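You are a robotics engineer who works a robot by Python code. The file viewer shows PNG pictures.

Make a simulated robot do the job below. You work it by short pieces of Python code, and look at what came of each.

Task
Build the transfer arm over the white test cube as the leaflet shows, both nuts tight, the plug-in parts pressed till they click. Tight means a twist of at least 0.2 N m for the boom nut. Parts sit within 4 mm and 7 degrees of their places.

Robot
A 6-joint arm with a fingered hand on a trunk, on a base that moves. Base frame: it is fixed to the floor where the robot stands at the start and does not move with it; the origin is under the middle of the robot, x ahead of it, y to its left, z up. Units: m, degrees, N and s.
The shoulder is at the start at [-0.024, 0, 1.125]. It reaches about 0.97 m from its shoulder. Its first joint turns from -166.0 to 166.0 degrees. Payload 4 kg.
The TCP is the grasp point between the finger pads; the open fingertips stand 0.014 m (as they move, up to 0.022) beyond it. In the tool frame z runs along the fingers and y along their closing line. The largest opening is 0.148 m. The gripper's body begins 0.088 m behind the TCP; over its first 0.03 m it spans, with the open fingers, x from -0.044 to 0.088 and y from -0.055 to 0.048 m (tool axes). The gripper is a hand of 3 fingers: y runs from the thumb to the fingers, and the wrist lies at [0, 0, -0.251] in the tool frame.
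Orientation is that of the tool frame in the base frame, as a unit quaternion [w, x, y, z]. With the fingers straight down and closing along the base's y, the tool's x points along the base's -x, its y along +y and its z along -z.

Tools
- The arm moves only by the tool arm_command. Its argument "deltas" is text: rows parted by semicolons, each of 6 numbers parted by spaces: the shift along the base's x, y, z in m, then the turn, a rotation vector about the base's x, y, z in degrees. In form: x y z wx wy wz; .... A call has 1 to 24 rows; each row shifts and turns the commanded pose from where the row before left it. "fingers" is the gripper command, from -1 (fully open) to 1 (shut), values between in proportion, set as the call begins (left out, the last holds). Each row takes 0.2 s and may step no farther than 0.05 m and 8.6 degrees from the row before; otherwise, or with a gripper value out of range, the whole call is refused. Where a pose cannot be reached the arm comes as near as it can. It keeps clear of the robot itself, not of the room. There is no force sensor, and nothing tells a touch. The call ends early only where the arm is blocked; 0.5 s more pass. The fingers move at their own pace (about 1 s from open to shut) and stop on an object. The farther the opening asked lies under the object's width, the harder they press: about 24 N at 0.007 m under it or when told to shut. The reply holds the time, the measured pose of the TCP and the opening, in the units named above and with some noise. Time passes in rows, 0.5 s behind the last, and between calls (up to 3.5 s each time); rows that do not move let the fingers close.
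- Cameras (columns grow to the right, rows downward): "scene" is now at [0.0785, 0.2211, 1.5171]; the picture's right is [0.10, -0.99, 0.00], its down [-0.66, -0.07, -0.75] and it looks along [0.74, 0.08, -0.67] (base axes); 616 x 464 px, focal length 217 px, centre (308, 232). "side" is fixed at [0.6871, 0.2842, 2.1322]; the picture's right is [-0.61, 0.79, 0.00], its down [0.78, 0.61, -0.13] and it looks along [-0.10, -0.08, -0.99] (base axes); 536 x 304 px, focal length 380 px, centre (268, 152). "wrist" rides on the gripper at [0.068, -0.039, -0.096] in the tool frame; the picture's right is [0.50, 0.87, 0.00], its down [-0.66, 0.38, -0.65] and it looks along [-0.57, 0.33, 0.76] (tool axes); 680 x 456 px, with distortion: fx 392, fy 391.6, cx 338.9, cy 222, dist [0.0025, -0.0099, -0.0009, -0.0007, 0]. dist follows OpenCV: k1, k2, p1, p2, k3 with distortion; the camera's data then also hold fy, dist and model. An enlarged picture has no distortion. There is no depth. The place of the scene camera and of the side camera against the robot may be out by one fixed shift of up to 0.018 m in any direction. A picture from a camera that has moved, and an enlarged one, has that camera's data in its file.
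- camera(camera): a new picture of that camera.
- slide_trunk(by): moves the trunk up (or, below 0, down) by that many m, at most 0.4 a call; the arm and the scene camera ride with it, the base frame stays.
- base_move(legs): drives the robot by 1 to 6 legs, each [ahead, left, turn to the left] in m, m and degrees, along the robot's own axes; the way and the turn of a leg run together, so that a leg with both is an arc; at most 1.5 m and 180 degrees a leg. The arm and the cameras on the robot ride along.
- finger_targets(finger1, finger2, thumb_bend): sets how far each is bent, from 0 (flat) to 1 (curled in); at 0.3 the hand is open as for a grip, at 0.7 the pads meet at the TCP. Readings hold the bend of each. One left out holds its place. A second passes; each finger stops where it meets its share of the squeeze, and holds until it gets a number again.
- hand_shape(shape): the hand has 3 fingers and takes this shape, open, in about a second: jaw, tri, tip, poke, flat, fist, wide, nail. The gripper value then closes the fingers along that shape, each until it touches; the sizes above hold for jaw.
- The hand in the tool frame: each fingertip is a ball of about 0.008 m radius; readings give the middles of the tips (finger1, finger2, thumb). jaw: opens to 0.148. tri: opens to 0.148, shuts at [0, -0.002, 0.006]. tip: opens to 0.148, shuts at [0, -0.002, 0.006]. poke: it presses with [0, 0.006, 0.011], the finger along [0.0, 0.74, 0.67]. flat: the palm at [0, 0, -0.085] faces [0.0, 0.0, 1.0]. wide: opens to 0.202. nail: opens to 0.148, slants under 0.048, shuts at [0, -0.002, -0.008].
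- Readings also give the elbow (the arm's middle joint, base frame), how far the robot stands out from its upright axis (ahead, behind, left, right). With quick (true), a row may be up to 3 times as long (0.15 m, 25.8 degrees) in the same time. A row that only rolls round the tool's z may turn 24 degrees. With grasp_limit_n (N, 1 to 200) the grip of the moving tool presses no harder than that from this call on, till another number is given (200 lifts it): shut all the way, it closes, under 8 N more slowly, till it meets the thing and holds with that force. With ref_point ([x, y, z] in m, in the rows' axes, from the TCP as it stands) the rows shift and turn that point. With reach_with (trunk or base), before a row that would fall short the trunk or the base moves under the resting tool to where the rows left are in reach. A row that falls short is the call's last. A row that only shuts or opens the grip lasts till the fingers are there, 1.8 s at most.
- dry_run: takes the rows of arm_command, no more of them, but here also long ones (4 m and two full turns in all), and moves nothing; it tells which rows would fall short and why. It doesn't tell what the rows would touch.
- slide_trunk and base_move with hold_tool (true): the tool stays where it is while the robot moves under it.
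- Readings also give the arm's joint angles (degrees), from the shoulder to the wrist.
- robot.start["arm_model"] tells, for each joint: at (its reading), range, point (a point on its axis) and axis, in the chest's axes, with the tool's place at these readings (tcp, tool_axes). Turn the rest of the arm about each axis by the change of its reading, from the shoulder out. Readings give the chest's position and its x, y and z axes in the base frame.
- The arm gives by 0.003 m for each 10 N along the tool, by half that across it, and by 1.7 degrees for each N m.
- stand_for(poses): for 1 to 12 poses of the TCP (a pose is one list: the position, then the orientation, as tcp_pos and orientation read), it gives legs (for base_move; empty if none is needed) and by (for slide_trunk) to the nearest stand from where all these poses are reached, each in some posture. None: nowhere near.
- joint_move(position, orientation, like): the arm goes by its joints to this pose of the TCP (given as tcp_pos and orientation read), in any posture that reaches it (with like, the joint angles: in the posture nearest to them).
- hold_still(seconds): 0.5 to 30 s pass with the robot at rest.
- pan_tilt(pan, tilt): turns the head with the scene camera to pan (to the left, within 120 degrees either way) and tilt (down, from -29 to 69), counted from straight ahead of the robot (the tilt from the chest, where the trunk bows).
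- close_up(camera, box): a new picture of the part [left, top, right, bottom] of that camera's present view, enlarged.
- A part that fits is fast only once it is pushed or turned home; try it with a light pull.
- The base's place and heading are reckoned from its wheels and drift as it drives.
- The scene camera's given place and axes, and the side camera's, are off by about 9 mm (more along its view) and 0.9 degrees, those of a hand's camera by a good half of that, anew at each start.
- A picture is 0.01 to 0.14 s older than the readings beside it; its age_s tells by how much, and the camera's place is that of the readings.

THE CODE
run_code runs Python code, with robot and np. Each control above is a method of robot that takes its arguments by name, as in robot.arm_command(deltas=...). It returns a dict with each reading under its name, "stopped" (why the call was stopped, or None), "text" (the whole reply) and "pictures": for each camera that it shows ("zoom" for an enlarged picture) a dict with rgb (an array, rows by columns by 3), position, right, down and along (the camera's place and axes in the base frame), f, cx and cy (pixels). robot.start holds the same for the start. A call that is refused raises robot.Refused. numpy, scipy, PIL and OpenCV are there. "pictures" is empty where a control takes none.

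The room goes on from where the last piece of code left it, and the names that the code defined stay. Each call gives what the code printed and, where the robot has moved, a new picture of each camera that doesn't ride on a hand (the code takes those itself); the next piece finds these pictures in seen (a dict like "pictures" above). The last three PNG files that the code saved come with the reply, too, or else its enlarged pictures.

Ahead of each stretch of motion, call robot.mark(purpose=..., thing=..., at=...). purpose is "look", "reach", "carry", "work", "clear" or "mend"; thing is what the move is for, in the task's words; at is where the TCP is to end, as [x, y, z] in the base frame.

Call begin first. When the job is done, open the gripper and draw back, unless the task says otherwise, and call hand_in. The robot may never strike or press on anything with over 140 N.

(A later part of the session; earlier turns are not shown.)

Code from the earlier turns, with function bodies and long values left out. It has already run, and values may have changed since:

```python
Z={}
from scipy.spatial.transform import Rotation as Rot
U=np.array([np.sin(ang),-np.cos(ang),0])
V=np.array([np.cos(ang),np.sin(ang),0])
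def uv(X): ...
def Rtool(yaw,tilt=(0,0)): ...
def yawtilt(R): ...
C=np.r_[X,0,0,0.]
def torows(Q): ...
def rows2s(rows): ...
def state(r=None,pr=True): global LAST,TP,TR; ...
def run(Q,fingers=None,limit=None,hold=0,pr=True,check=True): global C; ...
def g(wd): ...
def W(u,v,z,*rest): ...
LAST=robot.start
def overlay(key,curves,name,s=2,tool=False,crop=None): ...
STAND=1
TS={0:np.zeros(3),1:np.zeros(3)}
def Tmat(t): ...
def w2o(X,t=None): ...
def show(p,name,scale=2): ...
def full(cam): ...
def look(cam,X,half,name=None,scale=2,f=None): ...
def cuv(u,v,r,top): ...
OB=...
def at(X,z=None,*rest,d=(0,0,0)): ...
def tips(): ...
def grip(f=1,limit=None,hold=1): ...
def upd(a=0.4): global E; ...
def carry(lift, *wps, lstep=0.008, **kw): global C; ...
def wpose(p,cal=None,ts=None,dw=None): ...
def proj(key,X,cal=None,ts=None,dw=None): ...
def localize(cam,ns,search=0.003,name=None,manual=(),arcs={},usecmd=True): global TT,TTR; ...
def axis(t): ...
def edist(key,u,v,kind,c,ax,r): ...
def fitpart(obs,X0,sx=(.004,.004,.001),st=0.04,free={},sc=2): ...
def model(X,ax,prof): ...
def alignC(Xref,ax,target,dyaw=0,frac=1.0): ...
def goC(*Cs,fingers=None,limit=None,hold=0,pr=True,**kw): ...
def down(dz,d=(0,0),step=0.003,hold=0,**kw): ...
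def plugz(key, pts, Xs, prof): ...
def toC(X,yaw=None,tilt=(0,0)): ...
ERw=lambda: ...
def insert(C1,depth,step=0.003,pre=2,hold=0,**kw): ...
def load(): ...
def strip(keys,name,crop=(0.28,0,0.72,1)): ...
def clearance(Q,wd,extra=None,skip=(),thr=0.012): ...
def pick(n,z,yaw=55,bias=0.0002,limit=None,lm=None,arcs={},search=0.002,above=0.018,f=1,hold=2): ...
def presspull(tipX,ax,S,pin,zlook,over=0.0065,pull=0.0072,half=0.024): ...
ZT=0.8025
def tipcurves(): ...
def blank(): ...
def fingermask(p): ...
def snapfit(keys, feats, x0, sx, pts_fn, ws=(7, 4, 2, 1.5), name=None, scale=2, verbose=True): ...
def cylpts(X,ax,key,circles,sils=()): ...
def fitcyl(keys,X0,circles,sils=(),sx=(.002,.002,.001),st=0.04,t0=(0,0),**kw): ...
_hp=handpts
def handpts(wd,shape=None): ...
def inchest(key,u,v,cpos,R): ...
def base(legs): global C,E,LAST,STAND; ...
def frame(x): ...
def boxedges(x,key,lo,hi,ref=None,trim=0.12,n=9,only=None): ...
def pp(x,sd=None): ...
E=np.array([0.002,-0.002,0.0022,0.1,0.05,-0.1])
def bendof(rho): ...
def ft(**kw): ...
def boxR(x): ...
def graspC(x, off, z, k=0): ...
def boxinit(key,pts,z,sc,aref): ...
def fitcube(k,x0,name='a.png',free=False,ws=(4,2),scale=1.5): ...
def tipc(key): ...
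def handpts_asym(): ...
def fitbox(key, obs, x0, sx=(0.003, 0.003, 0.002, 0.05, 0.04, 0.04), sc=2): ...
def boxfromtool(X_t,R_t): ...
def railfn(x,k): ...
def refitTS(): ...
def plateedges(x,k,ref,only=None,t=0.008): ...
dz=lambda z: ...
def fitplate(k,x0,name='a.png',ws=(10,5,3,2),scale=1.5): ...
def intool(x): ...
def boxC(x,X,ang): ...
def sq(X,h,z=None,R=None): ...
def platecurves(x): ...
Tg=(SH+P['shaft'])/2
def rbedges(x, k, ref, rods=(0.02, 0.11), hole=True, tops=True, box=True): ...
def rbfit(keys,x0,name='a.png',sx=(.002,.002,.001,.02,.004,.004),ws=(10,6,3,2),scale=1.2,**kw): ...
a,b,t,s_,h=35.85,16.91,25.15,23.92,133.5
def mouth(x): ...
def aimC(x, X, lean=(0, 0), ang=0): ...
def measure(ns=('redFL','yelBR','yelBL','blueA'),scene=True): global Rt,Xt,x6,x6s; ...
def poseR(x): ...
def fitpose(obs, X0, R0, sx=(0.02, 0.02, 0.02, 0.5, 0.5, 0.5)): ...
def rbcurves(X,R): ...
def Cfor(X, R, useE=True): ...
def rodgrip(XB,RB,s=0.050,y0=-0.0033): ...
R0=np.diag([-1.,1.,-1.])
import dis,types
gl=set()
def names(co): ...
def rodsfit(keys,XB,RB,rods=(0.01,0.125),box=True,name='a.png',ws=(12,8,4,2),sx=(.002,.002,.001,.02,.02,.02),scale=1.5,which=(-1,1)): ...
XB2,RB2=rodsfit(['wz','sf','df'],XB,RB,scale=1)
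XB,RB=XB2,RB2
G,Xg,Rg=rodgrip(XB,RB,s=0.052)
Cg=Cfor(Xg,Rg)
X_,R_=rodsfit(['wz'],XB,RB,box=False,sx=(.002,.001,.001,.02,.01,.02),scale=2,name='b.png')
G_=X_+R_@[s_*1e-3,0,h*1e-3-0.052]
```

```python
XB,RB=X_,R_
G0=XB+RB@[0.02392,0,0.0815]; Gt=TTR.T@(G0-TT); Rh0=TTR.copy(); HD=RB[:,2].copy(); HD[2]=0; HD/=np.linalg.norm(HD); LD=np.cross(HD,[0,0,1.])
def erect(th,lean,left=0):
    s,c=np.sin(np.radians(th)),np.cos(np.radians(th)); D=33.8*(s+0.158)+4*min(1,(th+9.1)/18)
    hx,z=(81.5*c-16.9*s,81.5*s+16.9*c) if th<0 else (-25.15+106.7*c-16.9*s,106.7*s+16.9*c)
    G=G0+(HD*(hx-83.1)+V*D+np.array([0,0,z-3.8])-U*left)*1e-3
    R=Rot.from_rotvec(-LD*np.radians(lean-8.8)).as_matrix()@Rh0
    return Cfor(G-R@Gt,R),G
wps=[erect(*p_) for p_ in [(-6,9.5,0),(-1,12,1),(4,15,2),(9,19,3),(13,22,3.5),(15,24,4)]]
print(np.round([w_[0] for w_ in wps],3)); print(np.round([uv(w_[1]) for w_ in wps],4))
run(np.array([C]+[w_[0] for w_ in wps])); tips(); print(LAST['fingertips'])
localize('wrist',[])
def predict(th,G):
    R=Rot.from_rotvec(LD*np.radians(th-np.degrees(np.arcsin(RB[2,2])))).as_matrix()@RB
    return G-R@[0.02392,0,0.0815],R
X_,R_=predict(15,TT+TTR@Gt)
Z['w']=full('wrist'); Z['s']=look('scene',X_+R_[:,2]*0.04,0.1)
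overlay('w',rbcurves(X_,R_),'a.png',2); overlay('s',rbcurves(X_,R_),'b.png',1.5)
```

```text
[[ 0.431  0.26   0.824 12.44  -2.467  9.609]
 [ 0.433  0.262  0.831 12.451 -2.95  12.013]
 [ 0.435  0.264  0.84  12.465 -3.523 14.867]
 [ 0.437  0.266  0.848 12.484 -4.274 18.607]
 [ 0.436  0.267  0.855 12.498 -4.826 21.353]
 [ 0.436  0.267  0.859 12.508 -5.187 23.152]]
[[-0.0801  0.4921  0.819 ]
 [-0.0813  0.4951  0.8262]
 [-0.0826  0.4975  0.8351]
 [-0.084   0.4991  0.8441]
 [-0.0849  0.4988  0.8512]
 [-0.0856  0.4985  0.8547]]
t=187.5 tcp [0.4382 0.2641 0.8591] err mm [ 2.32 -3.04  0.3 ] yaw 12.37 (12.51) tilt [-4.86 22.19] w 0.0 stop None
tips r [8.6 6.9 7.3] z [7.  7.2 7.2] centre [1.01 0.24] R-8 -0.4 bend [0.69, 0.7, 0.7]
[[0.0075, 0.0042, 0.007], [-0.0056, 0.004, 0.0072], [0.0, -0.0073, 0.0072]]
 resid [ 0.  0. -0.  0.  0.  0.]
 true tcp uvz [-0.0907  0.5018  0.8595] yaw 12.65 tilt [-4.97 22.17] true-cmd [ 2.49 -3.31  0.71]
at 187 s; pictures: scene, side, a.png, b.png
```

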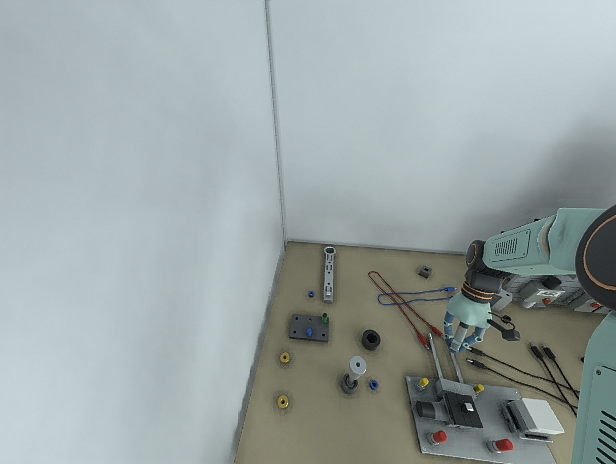

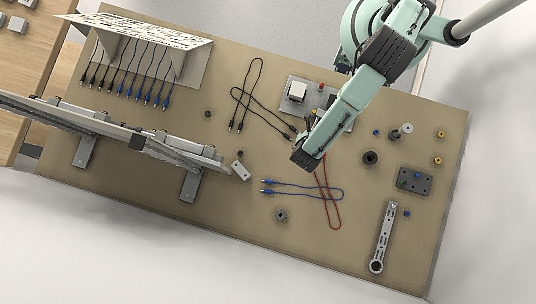

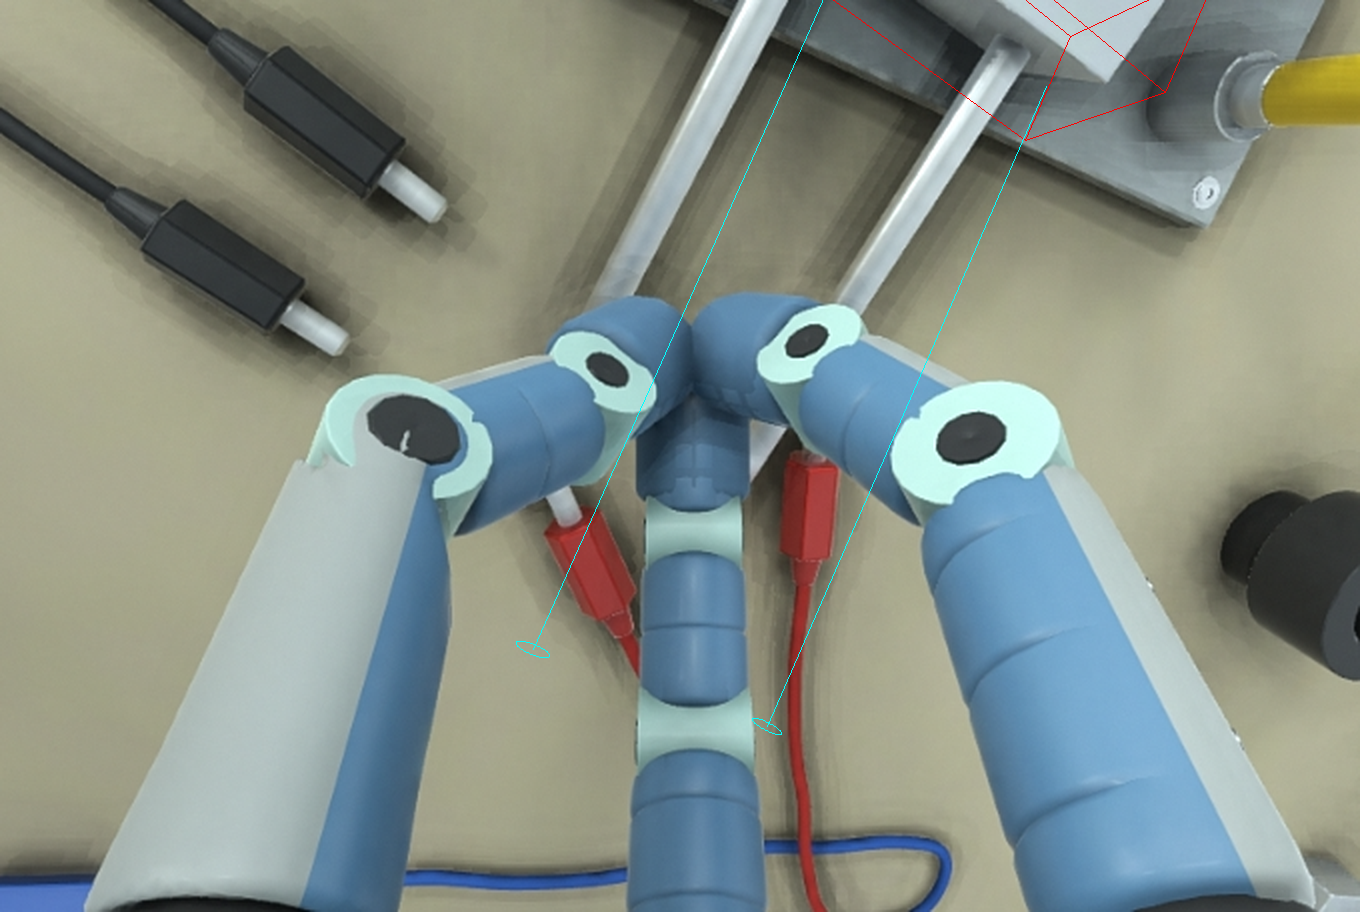

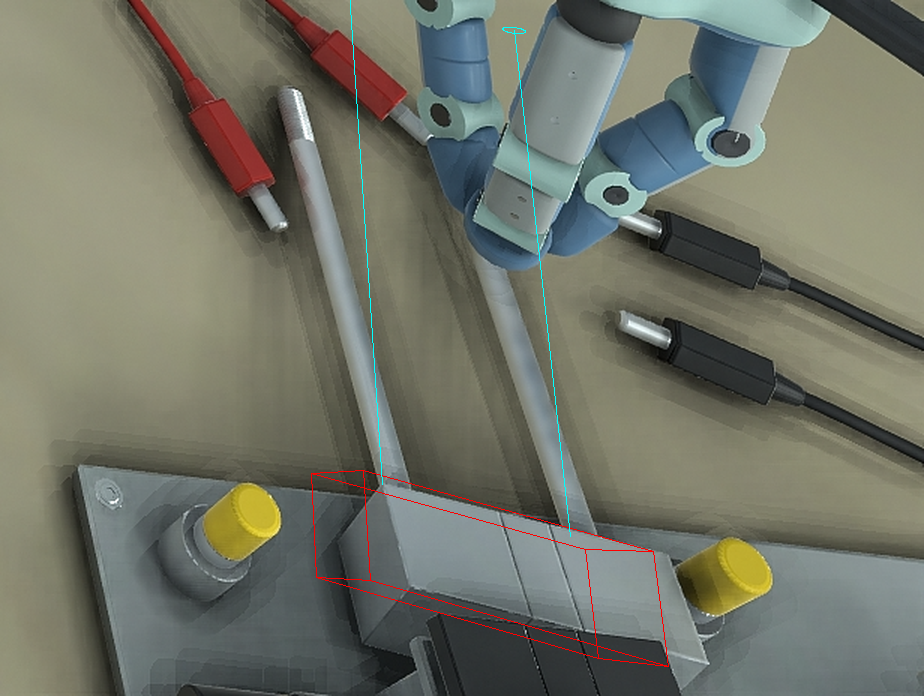

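```python
def yawtilt(R):
    M=R@R0.T; z=M[:,2]; ax=np.cross([0,0,1],z); n=np.linalg.norm(ax); t=np.degrees(ax[:2]*(np.arctan2(n,z[2])/n if n>1e-9 else 1))
    M2=Rot.from_rotvec([t[0],t[1],0],degrees=True).as_matrix().T@M
    return np.degrees(np.arctan2(M2[1,0],M2[0,0])),t
state(); localize('wrist',[])
Z['wz']=full('wrist'); Z['s']=look('scene',XB+RB[:,2]*0.05,0.1); Z['d']=look('side',XB+RB[:,2]*0.05,0.11)
XB,RB=rodsfit(['wz','s','d'],XB,RB,sx=(.004,.004,.0005,.004,.004,.04),scale=1,name='c.png')
def chain(rho):
    f=np.clip((2*(rho-0.008)-0.033)/0.115,-0.3,1.3); return [np.array([rho+0.001,0.005]),np.array([0.0396+f*0.0366,-0.009-f*0.006]),np.array([0.054+f*0.012,-0.0385-f*0.006]),np.array([0.042,-0.09])]
def handS(rf,rt,n=5):
    S=[]
    for az,rho in ((30,rf),(150,rf),(270,rt)):
        er=np.array([np.cos(np.radians(az)),np.sin(np.radians(az))]); ch=chain(rho)
        for i,(p_,q_) in enumerate(zip(ch[:-1],ch[1:])):
            for w in np.linspace(0,1,n): q=p_+(q_-p_)*w; S.append([*(er*q[0]),q[1],0.0085+0.002*w if i==0 else 0.011])
    return np.vstack([S,_hp(0.05)[-5:]])
def clear2(poses,Hs,skip=(),thr=0.012):
    X=np.array([p_+Hs[:,:3]@R.T for p_,R in poses]); out={}
    for n,cs in OB.items():
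        if n in skip: continue
        m=9
        for c,r,top in cs:
            dr=np.linalg.norm(X[...,:2]-c,axis=-1)-r; dz_=X[...,2]-top
            m=min(m,(np.where((dr>0)|(dz_>0),np.hypot(np.maximum(dr,0),np.maximum(dz_,0)),np.maximum(dr,dz_))-Hs[:,3]).min())
        out[n]=m
    out['table']=(X[...,2]-ZT-Hs[:,3]).min()
    return {n:round(float(d*1e3),1) for n,d in out.items() if d<thr}
def partdist(p_,R,Hs,XB,RB):
    X=(p_+Hs[:,:3]@R.T-XB)@RB; db=np.linalg.norm(np.maximum(abs(X-[0,0,-0.0126])-[.03585,.01691,.0126],0),axis=1)-Hs[:,3]
    dr=[np.linalg.norm(np.c_[X[:,0]-s*0.02392,X[:,1],X[:,2]-np.clip(X[:,2],0,0.1335)],axis=1)-0.004-Hs[:,3] for s in (-1,1)]
    n=(len(Hs)-5)//3
    return {nm:np.round([d[i*n:(i+1)*n].min()*1e3 for i in range(3)]+[d[-5:].min()*1e3],1).tolist() for nm,d in (('block',db),('rodL',dr[0]),('rodR',dr[1]))}
OB['redplugs']=cuv(-0.140,0.508,0.003,0.812)+cuv(-0.145,0.524,0.007,0.816)+cuv(-0.150,0.54,0.007,0.816)+cuv(-0.083,0.541,0.003,0.812)+cuv(-0.094,0.553,0.007,0.816)+cuv(-0.105,0.565,0.007,0.816)
OB['baseplate']=sum([cuv(u_,0.421,0.010,0.8113) for u_ in np.arange(-0.21,0.04,0.005)],[])
HD=RB[:,2].copy(); HD[2]=0; HD/=np.linalg.norm(HD); LD=np.cross(HD,[0,0,1.]); Rp=np.array([-HD,-LD,[0,0,-1.]]).T
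for d0,yl in [(0.046,-0.002),(0.046,0.0025)]:
    Xp=XB+RB@[-0.02392,0,d0]+LD*yl; Xp[2]=0.8168
    print(yl,uv(Xp),clear2([(Xp,Rp)],handS(0.023,0.066),skip=('lying',)),partdist(Xp,Rp,handS(0.023,0.066,9),XB,RB))
print(partdist(Xp,Rp,handS(0.023,0.053,9),XB,RB))
```

```text
t=187.5 tcp [0.4382 0.2641 0.859 ] err mm [ 2.32 -3.04  0.21] yaw 12.36 (12.51) tilt [-4.99 22.82] w 0.0 stop None
 resid [ 0.  0. -0.  0.  0.  0.]
 true tcp uvz [-0.0907  0.5018  0.8595] yaw 12.65 tilt [-5.11 22.79] true-cmd [ 2.49 -3.31  0.68]
 snap n [60, 138, 96] median px 0.29
 top uvz [-0.115   0.4178  0.8272] long [ 0.991 -0.135  0.001] rods [ 0.133  0.978 -0.159] elev -9.1 sd [0.12 0.06 0.16] [0.15 0.16 0.08]
-0.002 [-0.1345  0.4662  0.8168] {'redplugs': 3.6, 'baseplate': 3.3, 'table': 0.8} {'block': [2.4, 59.3, 31.8, 47.3], 'rodL': [4.9, 2.3, 49.8, 71.3], 'rodR': [50.4, 49.5, 3.1, 68.5]}
0.0025 [-0.1301  0.4656  0.8168] {'redplugs': 2.7, 'baseplate': 2.9, 'table': 0.8} {'block': [-1.8, 59.3, 32.3, 47.3], 'rodL': [0.7, -2.0, 54.3, 71.3], 'rodR': [45.9, 45.0, 7.6, 68.3]}
{'block': [-1.8, 59.3, 31.8, 47.3], 'rodL': [0.7, -2.0, 44.5, 71.3], 'rodR': [45.9, 45.0, -3.0, 68.3]}
at 187 s; pictures: none, as the robot has not moved
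```

```python
Rp=Rot.from_rotvec(-LD*np.radians(3.5)).as_matrix()@np.array([-HD,-LD,[0,0,-1.]]).T
def pinchX(yl,d0=0.047):
    X=XB+RB@[-0.02392,0,d0]+LD*yl; X[2]=0.8177; return X
for yl in (-0.0025,0.002): print(yl,clear2([(pinchX(yl),Rp)],handS(0.022,0.066),skip=('lying',)),partdist(pinchX(yl),Rp,handS(0.022,0.066,9),XB,RB))
Ch=Cfor(pinchX(-0.0025)+[0,0,0.03],Rp)
robot.mark(purpose='mend',thing='rod block',at=[float(v_) for v_ in Cfor(pinchX(0.002),Rp)[:3]])
Cm=C+(Ch-C)*0.5; Cm[2]=C[2]
goC(Cm,Ch,fingers=g(0.028),limit=14); tips()
ft(thumb_bend=bendof(0.065)); print(LAST['fingertips'])
localize('wrist',[])
Z['wz']=full('wrist')
X_,R_=rodsfit(['wz'],XB,RB,sx=(.002,.001,.0007,.003,.003,.003),scale=2,name='b.png')
```

```text
-0.0025 {'redplugs': 2.7, 'baseplate': 6.3, 'table': 0.5} {'block': [3.6, 59.2, 34.3, 52.2], 'rodL': [3.9, 2.4, 49.5, 73.4], 'rodR': [50.0, 49.5, 2.8, 71.7]}
0.002 {'redplugs': 1.5, 'baseplate': 5.8, 'table': 0.5} {'block': [-0.5, 59.1, 34.8, 52.2], 'rodL': [-0.2, -1.9, 53.9, 73.4], 'rodR': [45.5, 45.1, 7.3, 71.5]}
t=189.0 tcp [0.3921 0.2936 0.8485] err mm [ 3.96 -2.95  1.44] yaw 12.99 (12.89) tilt [-0.83  3.67] w 0.0283 stop None
tips r [21.4 21.6 22.4] z [6.3 5.3 6.4] centre [-0.16 -0.6 ] R-8 13.8 bend [0.63, 0.63, 0.62]
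t=190.2 tcp [0.3921 0.2934 0.8484] err mm [ 4.02 -3.15  1.37] yaw 12.97 (12.89) tilt [-0.82  3.76] w 0.0608 stop None
tips r [21.4 21.6 63. ] z [6.3 5.3 7.3] centre [ -0.29 -23.67] R-8 31.34 bend [0.63, 0.63, 0.45]
[[0.0183, 0.011, 0.0063], [-0.0185, 0.0112, 0.0053], [0.0001, -0.063, 0.0073]]
 resid [0. 0. 0. 0. 0. 0.]
 true tcp uvz [-0.135   0.4679  0.8484] yaw 13.26 tilt [-0.84  3.75] true-cmd [ 2.99 -2.95  1.41]
 snap n [94] median px 0.22
 top uvz [-0.1148  0.4171  0.8276] long [ 0.991 -0.132  0.   ] rods [ 0.131  0.979 -0.158] elev -9.1 sd [0.19 0.16 0.4 ] [0.23 0.32 0.13]
at 190 s; pictures: scene, side, b.png
```

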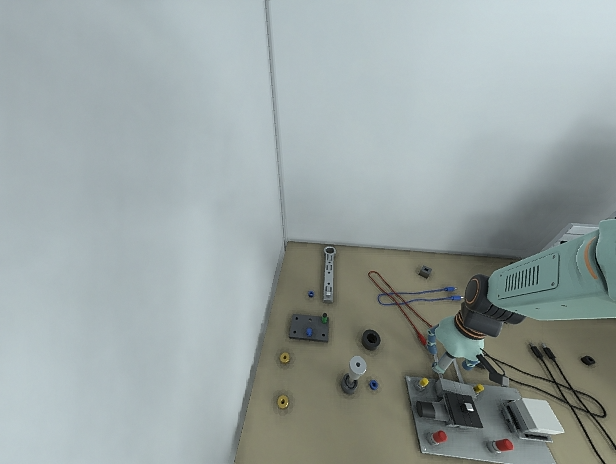

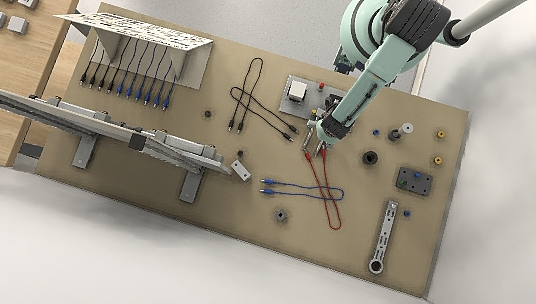

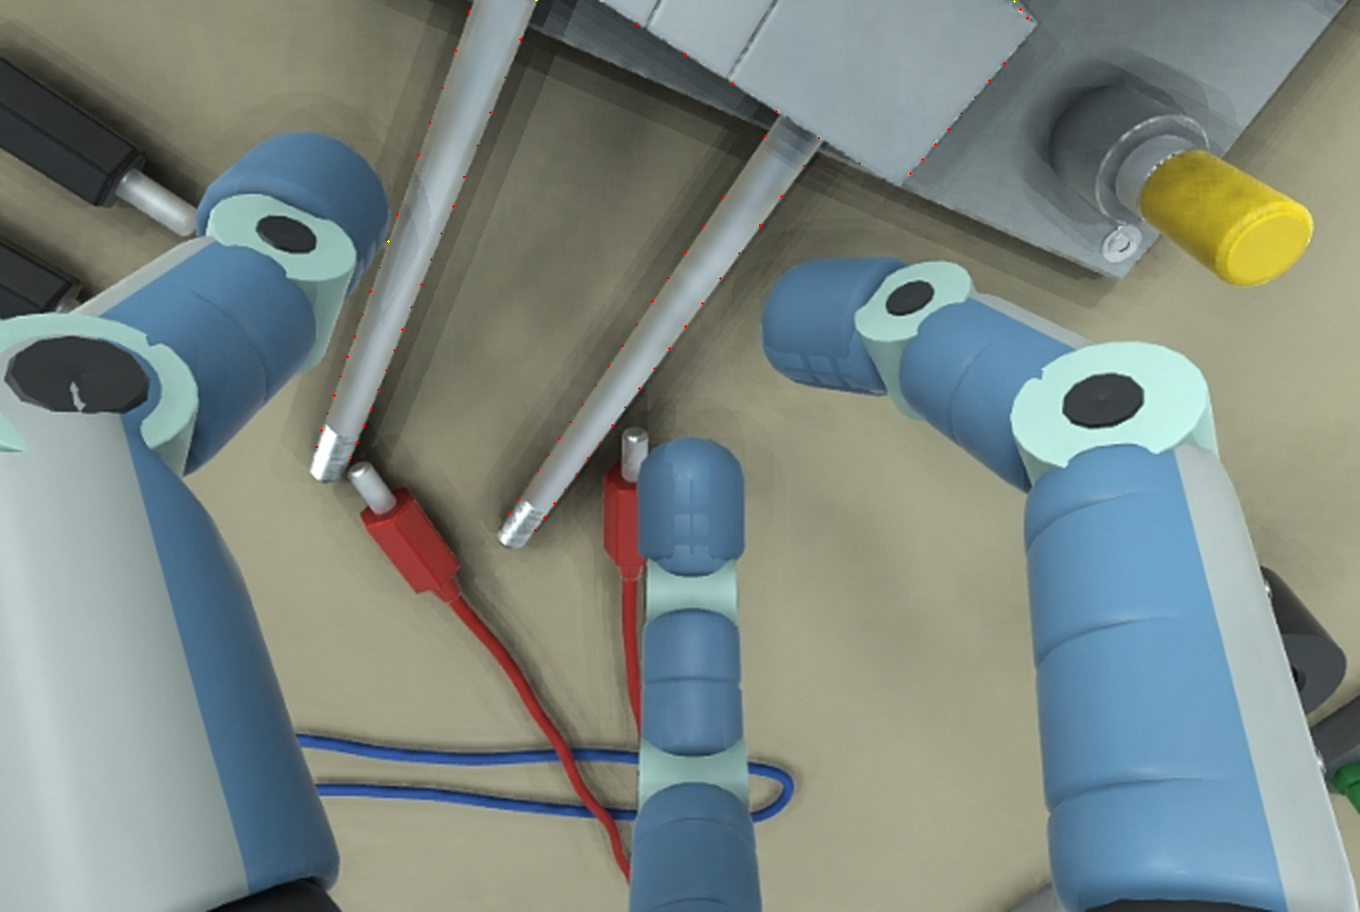

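```python
XB,RB=X_,R_
Ca=Cfor(pinchX(-0.0025),Rp); Cb=Cfor(pinchX(0.0005),Rp)
C0=Ca.copy(); C0[2]=C[2]-0.008
run(np.array([C,C0,Ca+[0,0,0.009,0,0,0],Ca+[0,0,0.001,0,0,0],Cb])); load(); tips()
localize('wrist',[])
Z['wz']=full('wrist')
X_,R_=rodsfit(['wz'],XB,RB,sx=(.002,.001,.0007,.003,.003,.01),scale=2,name='b.png')
def rodsintool(X,R):
    for s in (-1,1):
        A=TTR.T@(X+R@[s*0.02392,0,0]-TT); d=TTR.T@R[:,2]
        print(s,[np.round((A+d*(x-A[0])/d[0])*1e3,1).tolist() for x in (0.018,0,-0.018)],'d0 %.1f'%(-A[0]/d[0]*1e3))
    print('phi %.1f'%np.degrees(np.arccos(-d[2])),'tips',np.round(np.array(LAST['fingertips'])*1e3,1).tolist())
rodsintool(X_,R_)
```

```text
t=191.4 tcp [0.3913 0.2914 0.8171] err mm [ 3.65 -1.54  0.84] yaw 12.97 (12.69) tilt [-0.52  3.34] w 0.0651 stop None
z give mm -0.7 (~-2 N)
tips r [21.4 21.6 66. ] z [6.3 5.3 5.7] centre [ -0.3  -25.26] R-8 32.75 bend [0.63, 0.63, 0.41]
 resid [-0. -0.  0.  0.  0.  0.]
 true tcp uvz [-0.1315  0.4666  0.817 ] yaw 13.25 tilt [-0.54  3.33] true-cmd [ 3.57 -3.15  0.72]
 snap n [100] median px 0.25
 top uvz [-0.1142  0.417   0.8273] long [ 0.991 -0.131  0.   ] rods [ 0.129  0.979 -0.158] elev -9.1 sd [0.12 0.12 0.23] [0.17 0.17 0.11]
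-1 [[18.0, 0.3, -4.5], [0.0, 0.3, -2.7], [-18.0, 0.3, -0.9]] d0 47.8
1 [[18.0, -47.5, -4.8], [0.0, -47.5, -2.9], [-18.0, -47.5, -1.1]] d0 47.7
phi 95.7 tips [[18.3, 11.0, 6.3], [-18.5, 11.2, 5.3], [0.6, -66.0, 5.7]]
at 191 s; pictures: scene, side, b.png
```

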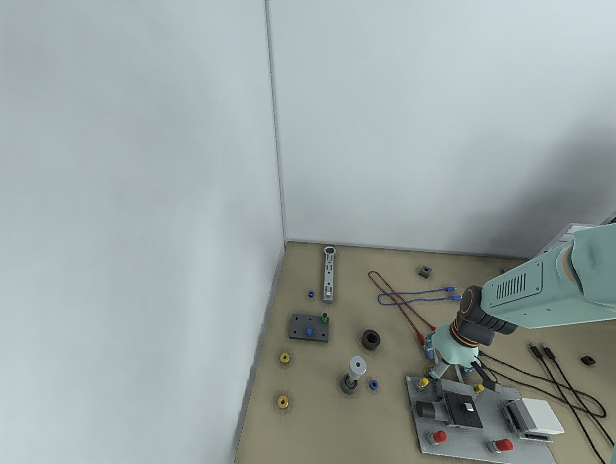

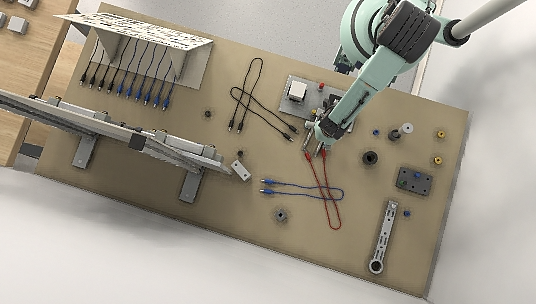

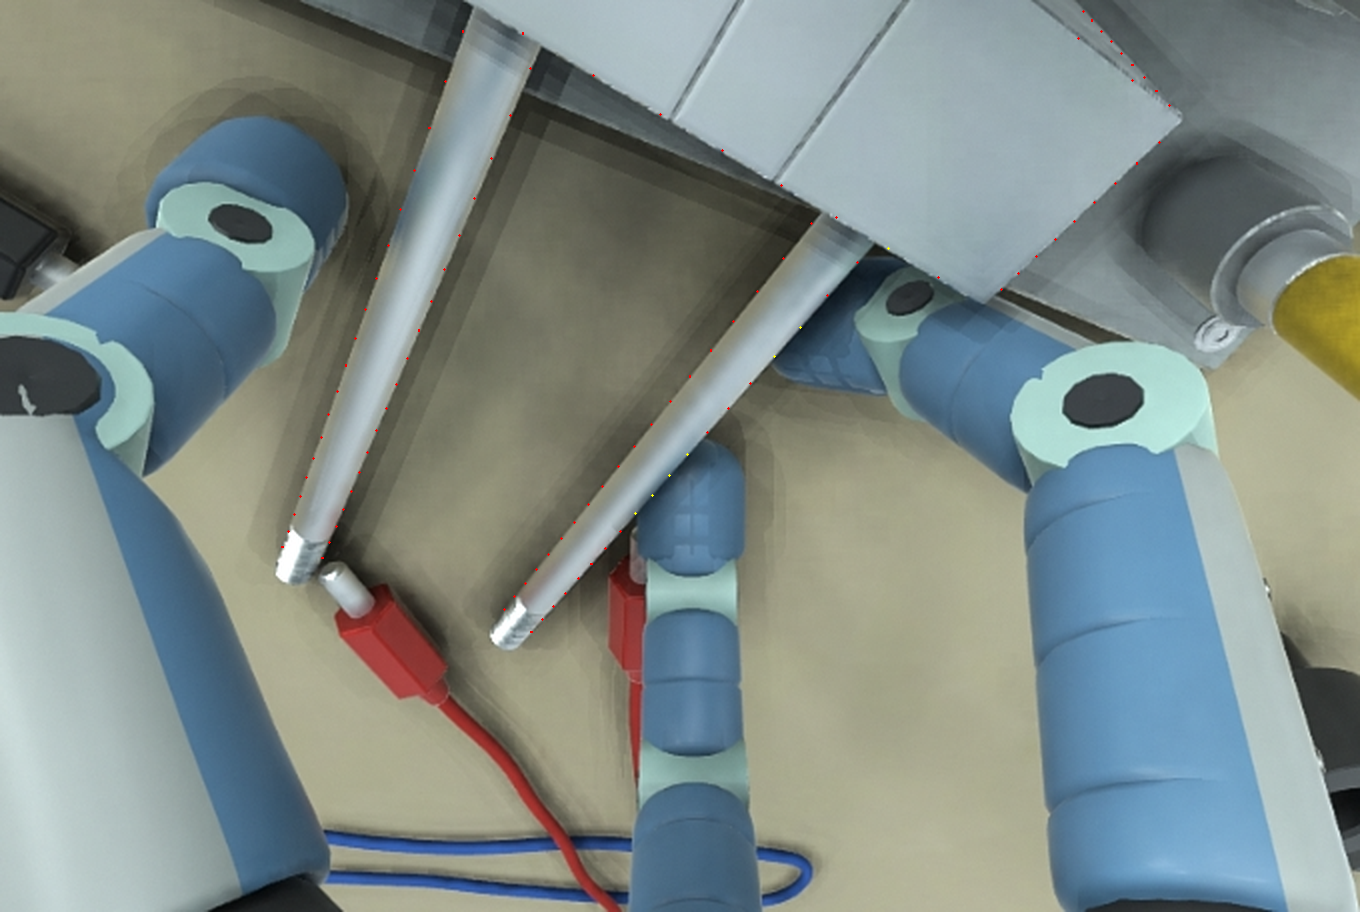

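```python
XB,RB=X_,R_
ft(finger1=bendof(0.016),finger2=bendof(0.016),thumb_bend=bendof(0.047))
localize('wrist',[])
Z['wz']=full('wrist')
X_,R_=rodsfit(['wz'],XB,RB,sx=(.004,.003,.003,.05,.05,.05),scale=2,name='b.png',ws=(20,12,6,3,2)); rodsintool(X_,R_)
Z['s']=look('scene',XB+RB[:,2]*0.05,0.09,'a.png',1.5)
```

```text
t=192.5 tcp [0.3912 0.2917 0.8171] err mm [ 3.55 -1.25  0.79] yaw 12.99 (12.69) tilt [-0.6   3.32] w 0.0434 stop None
tips r [16.2 15.7 47.1] z [6.5 6.4 5.9] centre [  0.5  -17.55] R-8 21.56 bend [0.65, 0.66, 0.49]
 resid [-0. -0. -0.  0.  0.  0.]
 true tcp uvz [-0.1316  0.4666  0.817 ] yaw 13.27 tilt [-0.61  3.32] true-cmd [ 3.49 -3.01  0.71]
 snap n [70] median px 0.70
 top uvz [-0.1147  0.4183  0.824 ] long [ 0.959 -0.115 -0.26 ] rods [ 0.084  0.988 -0.129] elev -7.4 sd [0.18 0.32 0.5 ] [1.47 0.51 0.25]
-1 [[18.0, 1.4, -8.5], [0.0, 2.2, -7.2], [-18.0, 3.0, -5.9]] d0 46.8
1 [[18.0, -44.9, 3.7], [0.0, -44.1, 5.0], [-18.0, -43.3, 6.2]] d0 45.6
phi 94.1 tips [[13.5, 9.0, 6.5], [-13.1, 8.7, 6.4], [-0.1, -47.1, 5.9]]
at 193 s; pictures: scene, side, b.png, a.png
```

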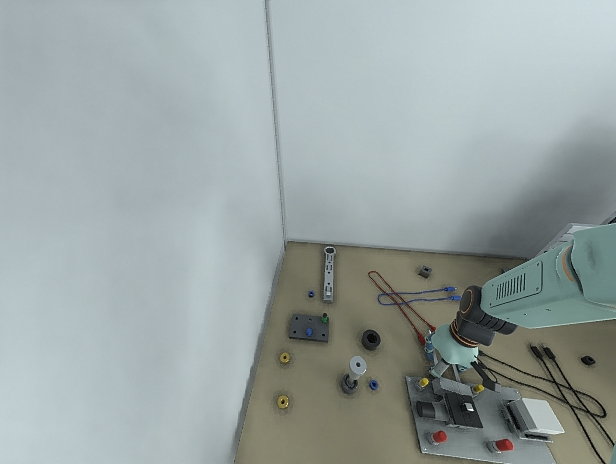

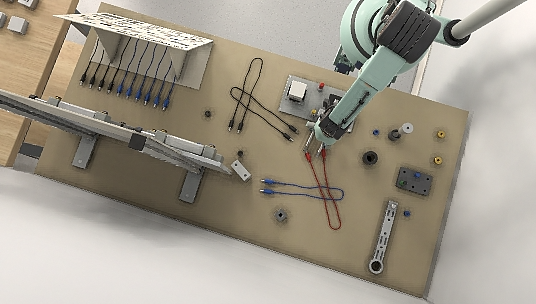

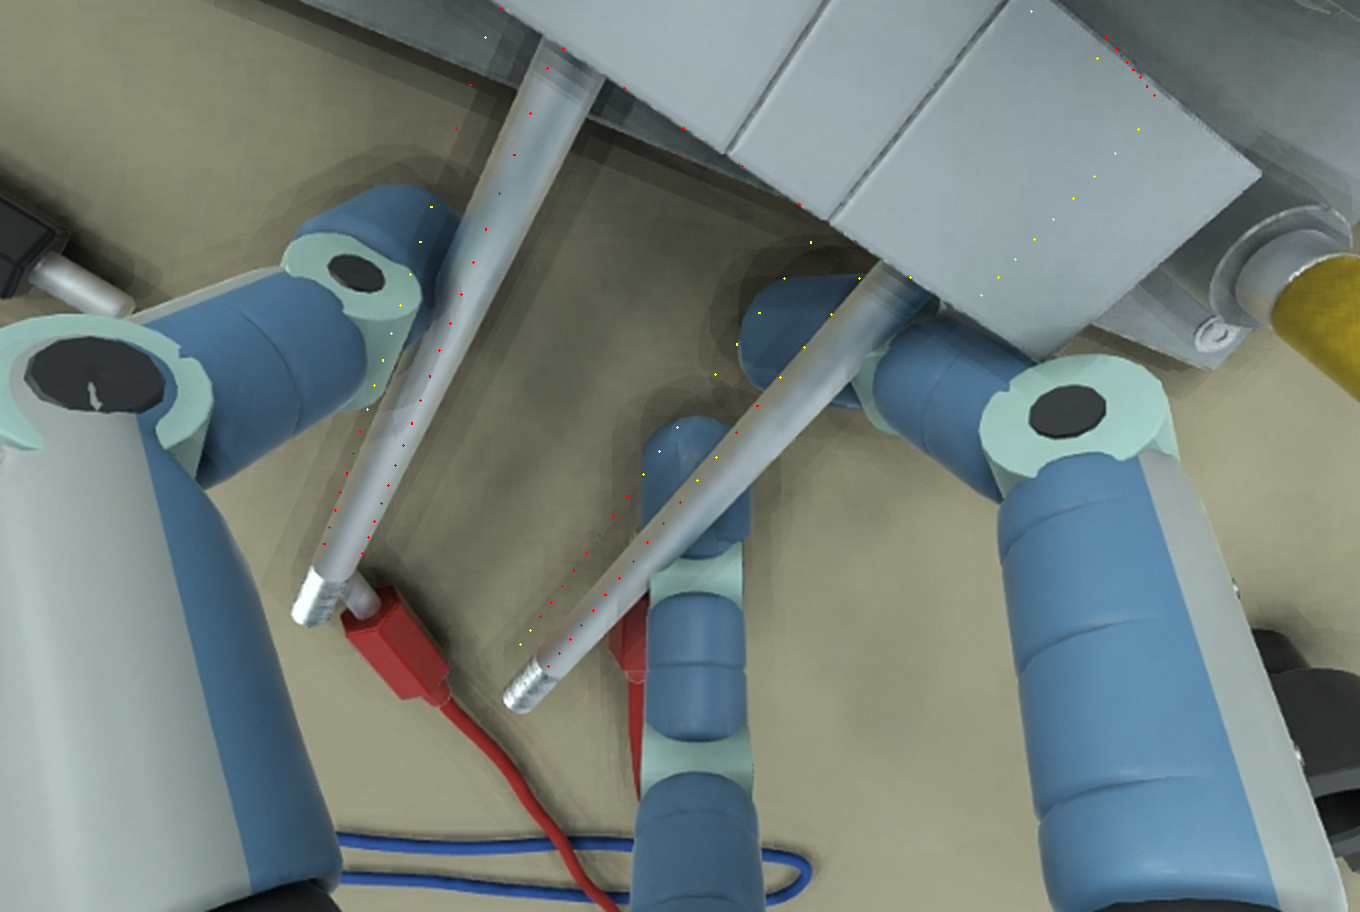

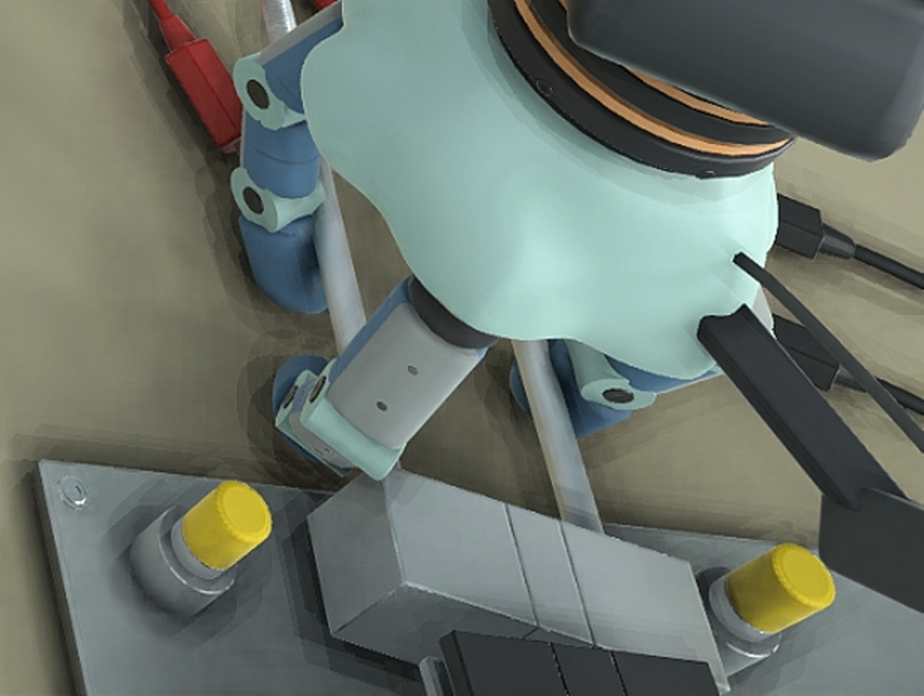

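```python
obs=[('wz',1262,172,2,(-a,-b,-t)),('wz',1043,358,2,(-a,-b,0)),('wz',307,614,2,(s_,0,h)),('wz',516,702,2,(-s_,0,h)),('wz',574,62,2,(s_,0,0),(s_,0,100)),('wz',880,306,2,(-s_,0,0),(-s_,0,100)),('wz',497,0,2,(a,-b,0),(-a,-b,0)),
     ('s',406,584,1.5,(-a,-b,-t)),('s',332,636,1.5,(-a,b,-t)),('s',307,514,1.5,(-a,b,0)),('s',692,562,1.5,(a,-b,0))]
X_,R_=fitpose(obs,XB,RB)
X_,R_=rodsfit(['wz','s'],X_,R_,sx=(.002,.002,.002,.03,.03,.03),scale=1.2,name='b.png',ws=(6,3,2)); rodsintool(X_,R_)
def corners(X,R): 
    for i in (-1,1): print([np.round(uv(X+R@np.array([i*a,j*b,z])*1e-3),4).tolist() for j,z in ((1,0),(1,-t),(-1,-t))], 'tip',np.round(uv(X+R@[i*0.02392,0,0.1335]),4))
corners(X_,R_)
```

```text
resid [-0.6  1.2  0.   2.5  1.3  0.9 -0.7 -0.3  0.8  1.  -0.5  0.   1.   0.1  0.7  0.5  2.6 -0.2  2.7]
 snap n [69, 82] median px 0.48
 top uvz [-0.1223  0.4193  0.8304] long [ 0.981 -0.157 -0.111] rods [ 0.146  0.984 -0.103] elev -5.9 sd [0.13 0.06 0.13] [0.21 0.16 0.08]
-1 [[18.0, 7.9, -12.1], [0.0, 7.6, -11.3], [-18.0, 7.3, -10.5]] d0 46.0
1 [[18.0, -39.7, -6.8], [0.0, -39.9, -6.0], [-18.0, -40.2, -5.2]] d0 47.0
phi 92.5 tips [[13.5, 9.0, 6.5], [-13.1, 8.7, 6.4], [-0.1, -47.1, 5.9]]
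[[-0.1596, 0.4235, 0.8177], [-0.1633, 0.3987, 0.8202], [-0.159, 0.4016, 0.8537]] tip [-0.1263  0.5544  0.8193]
[[-0.0892, 0.4122, 0.8097], [-0.0929, 0.3875, 0.8122], [-0.0886, 0.3903, 0.8457]] tip [-0.0793  0.5469  0.814 ]
at 193 s; pictures: b.png
```

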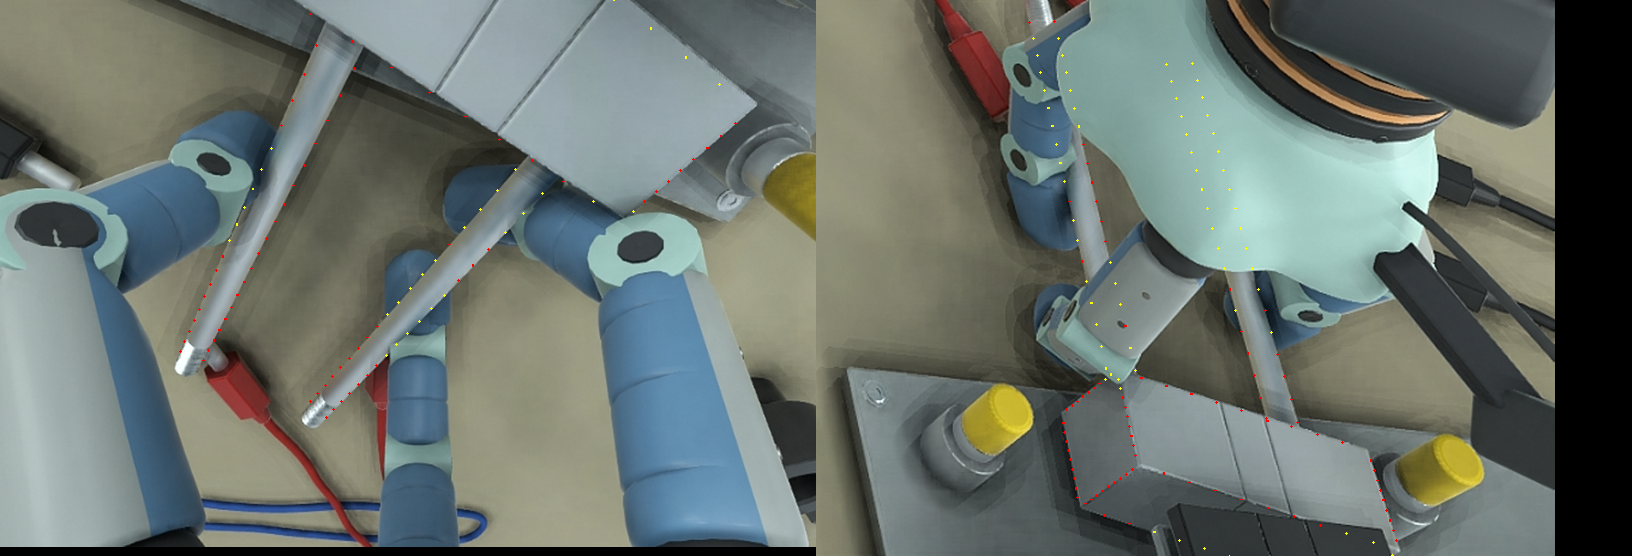

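```python
XB,RB=X_,R_
def Sgrip(X,R,phi,off=(0,0),yend=0.003,sgn=1):
    # tool pose for a grip on the end faces. thumb at block +x*sgn. phi: angle between rods and the way to the wrist; the wrist lies toward block -y
    ph=np.radians(phi); zt=-(R[:,2]*np.cos(ph)-R[:,1]*np.sin(ph)); yt=-R[:,0]*sgn; Rt_=np.array([np.cross(yt,zt),yt,zt]).T
    ctr=X+R@[-sgn*0.03585,off[0],-0.0126+off[1]]
    return ctr-Rt_@[0,yend,0.006],Rt_
def tryposes(poses,n=8):
    Q=[C]
    for X,R in poses:
        y,t_=yawtilt(Tmat(TS[STAND]).T@R); y=Q[-1][3]+(y-Q[-1][3]+180)%360-180; Q.append(np.r_[w2o(X)-E[:3],y,t_])
    print(np.round(Q[-1],3)); return robot.dry_run(deltas=rows2s(torows(np.array(Q))))['text']
Xl=XB+V*0.05; Xl[2]=0.8195; Rl=np.array([U,[0,0,-1.],V]).T
for phi in (55,62,70,80):
    ps=[(np.array(W(-0.13,0.48,0.92)),Rtool(15)),Sgrip(Xl,Rl,phi)]
    for k_,(el,yw) in enumerate([(0,0),(20,-40),(40,-80),(60,-120),(80,-160),(90,-180)]):
        R=Rot.from_euler('z',yw,degrees=True).as_matrix()@Rot.from_rotvec(U*np.radians(el)).as_matrix()@Rl
        ps.append(Sgrip(np.array(W(-0.132,0.48-0.023*k_,0.94)),R,phi))
    ps.append(Sgrip(np.array(at(Tg,0.893)),R,phi))
    print(phi,tryposes(ps)); print('  ',clear2(ps[-1:],handS(0.013,0.076),thr=0.02),partdist(*ps[-1],handS(0.013,0.076,9),np.array(at(Tg,0.893)),R))
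blank()
```

```text
[   0.307    0.228    0.883 -159.486  -19.274   51.512]
55 every row is in reach
fingertips at the last pose, as now bent (base frame): [[0.316, 0.218, 0.868], [0.301, 0.212, 0.891], [0.288, 0.267, 0.88]]
   {'gear': 13.6, 'yelBR': -3.3, 'plateA': 5.0, 'lying': 6.4} {'block': [-4.5, -4.5, -7.3, 64.9], 'rodL': [15.7, 4.7, 50.5, 56.8], 'rodR': [55.4, 51.6, 7.3, 69.7]}
[   0.307    0.228    0.882 -159.486  -21.727   58.068]
62 every row is in reach
fingertips at the last pose, as now bent (base frame): [[0.314, 0.217, 0.867], [0.302, 0.213, 0.892], [0.288, 0.267, 0.88]]
   {'gear': 12.1, 'yelBR': -9.2, 'plateA': 4.5, 'lying': 3.0} {'block': [-4.5, -4.5, -7.2, 65.2], 'rodL': [16.1, 4.2, 51.0, 65.8], 'rodR': [55.6, 51.5, 8.1, 77.8]}
[   0.308    0.228    0.881 -159.486  -24.531   65.561]
70 every row is in reach
fingertips at the last pose, as now bent (base frame): [[0.313, 0.217, 0.867], [0.304, 0.213, 0.893], [0.288, 0.267, 0.88]]
   {'gear': 10.7, 'yelBR': -11.6, 'plateA': 4.0, 'lying': -2.3, 'redplugs': 12.8, 'table': 19.4} {'block': [-4.5, -4.5, -6.7, 66.0], 'rodL': [16.5, 3.8, 51.5, 73.8], 'rodR': [55.7, 51.4, 8.9, 85.1]}
[   0.308    0.229    0.88  -159.486  -28.035   74.927]
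80 every row is in reach
fingertips at the last pose, as now bent (base frame): [[0.31, 0.216, 0.866], [0.306, 0.214, 0.894], [0.288, 0.267, 0.88]]
   {'gear': 9.7, 'yelBR': -13.1, 'plateA': 3.6, 'lying': -7.7, 'redplugs': 0.8, 'table': -2.4} {'block': [-4.5, -4.5, -6.2, 67.5], 'rodL': [16.8, 3.5, 52.2, 80.1], 'rodR': [55.8, 51.3, 9.8, 91.0]}
at 193 s; pictures: scene, side, n.png
```

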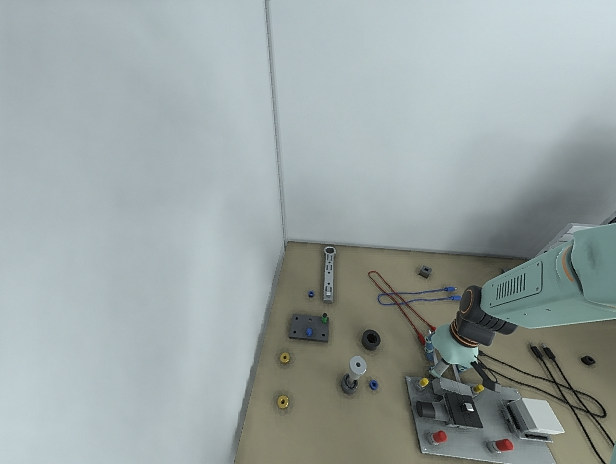

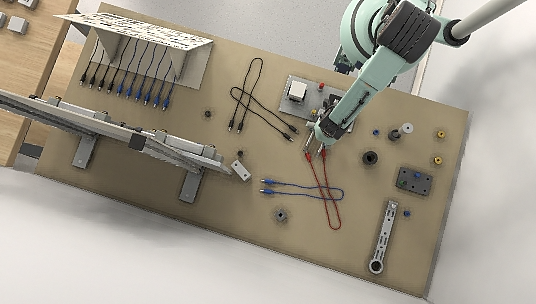

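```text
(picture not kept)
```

```python
ft(finger1=bendof(0.024),finger2=bendof(0.024),thumb_bend=bendof(0.062))
localize('wrist',[])
Z['wz']=full('wrist'); show('wz','a.png',2)
Z['s']=look('scene',XB+RB[:,2]*0.05,0.09,'b.png',1.5)
```

```text
t=193.7 tcp [0.3912 0.2916 0.8173] err mm [ 3.59 -1.29  1.03] yaw 12.95 (12.69) tilt [-0.55  3.32] w 0.0663 stop None
tips r [24.4 24.8 65.1] z [5.5 4.9 6.2] centre [ -0.49 -23.24] R-8 33.86 bend [0.61, 0.61, 0.42]
 resid [-0. -0.  0.  0.  0.  0.]
 true tcp uvz [-0.1316  0.4666  0.8171] yaw 13.24 tilt [-0.56  3.32] true-cmd [ 3.5  -3.02  0.84]
at 194 s; pictures: scene, side, a.png, b.png
```

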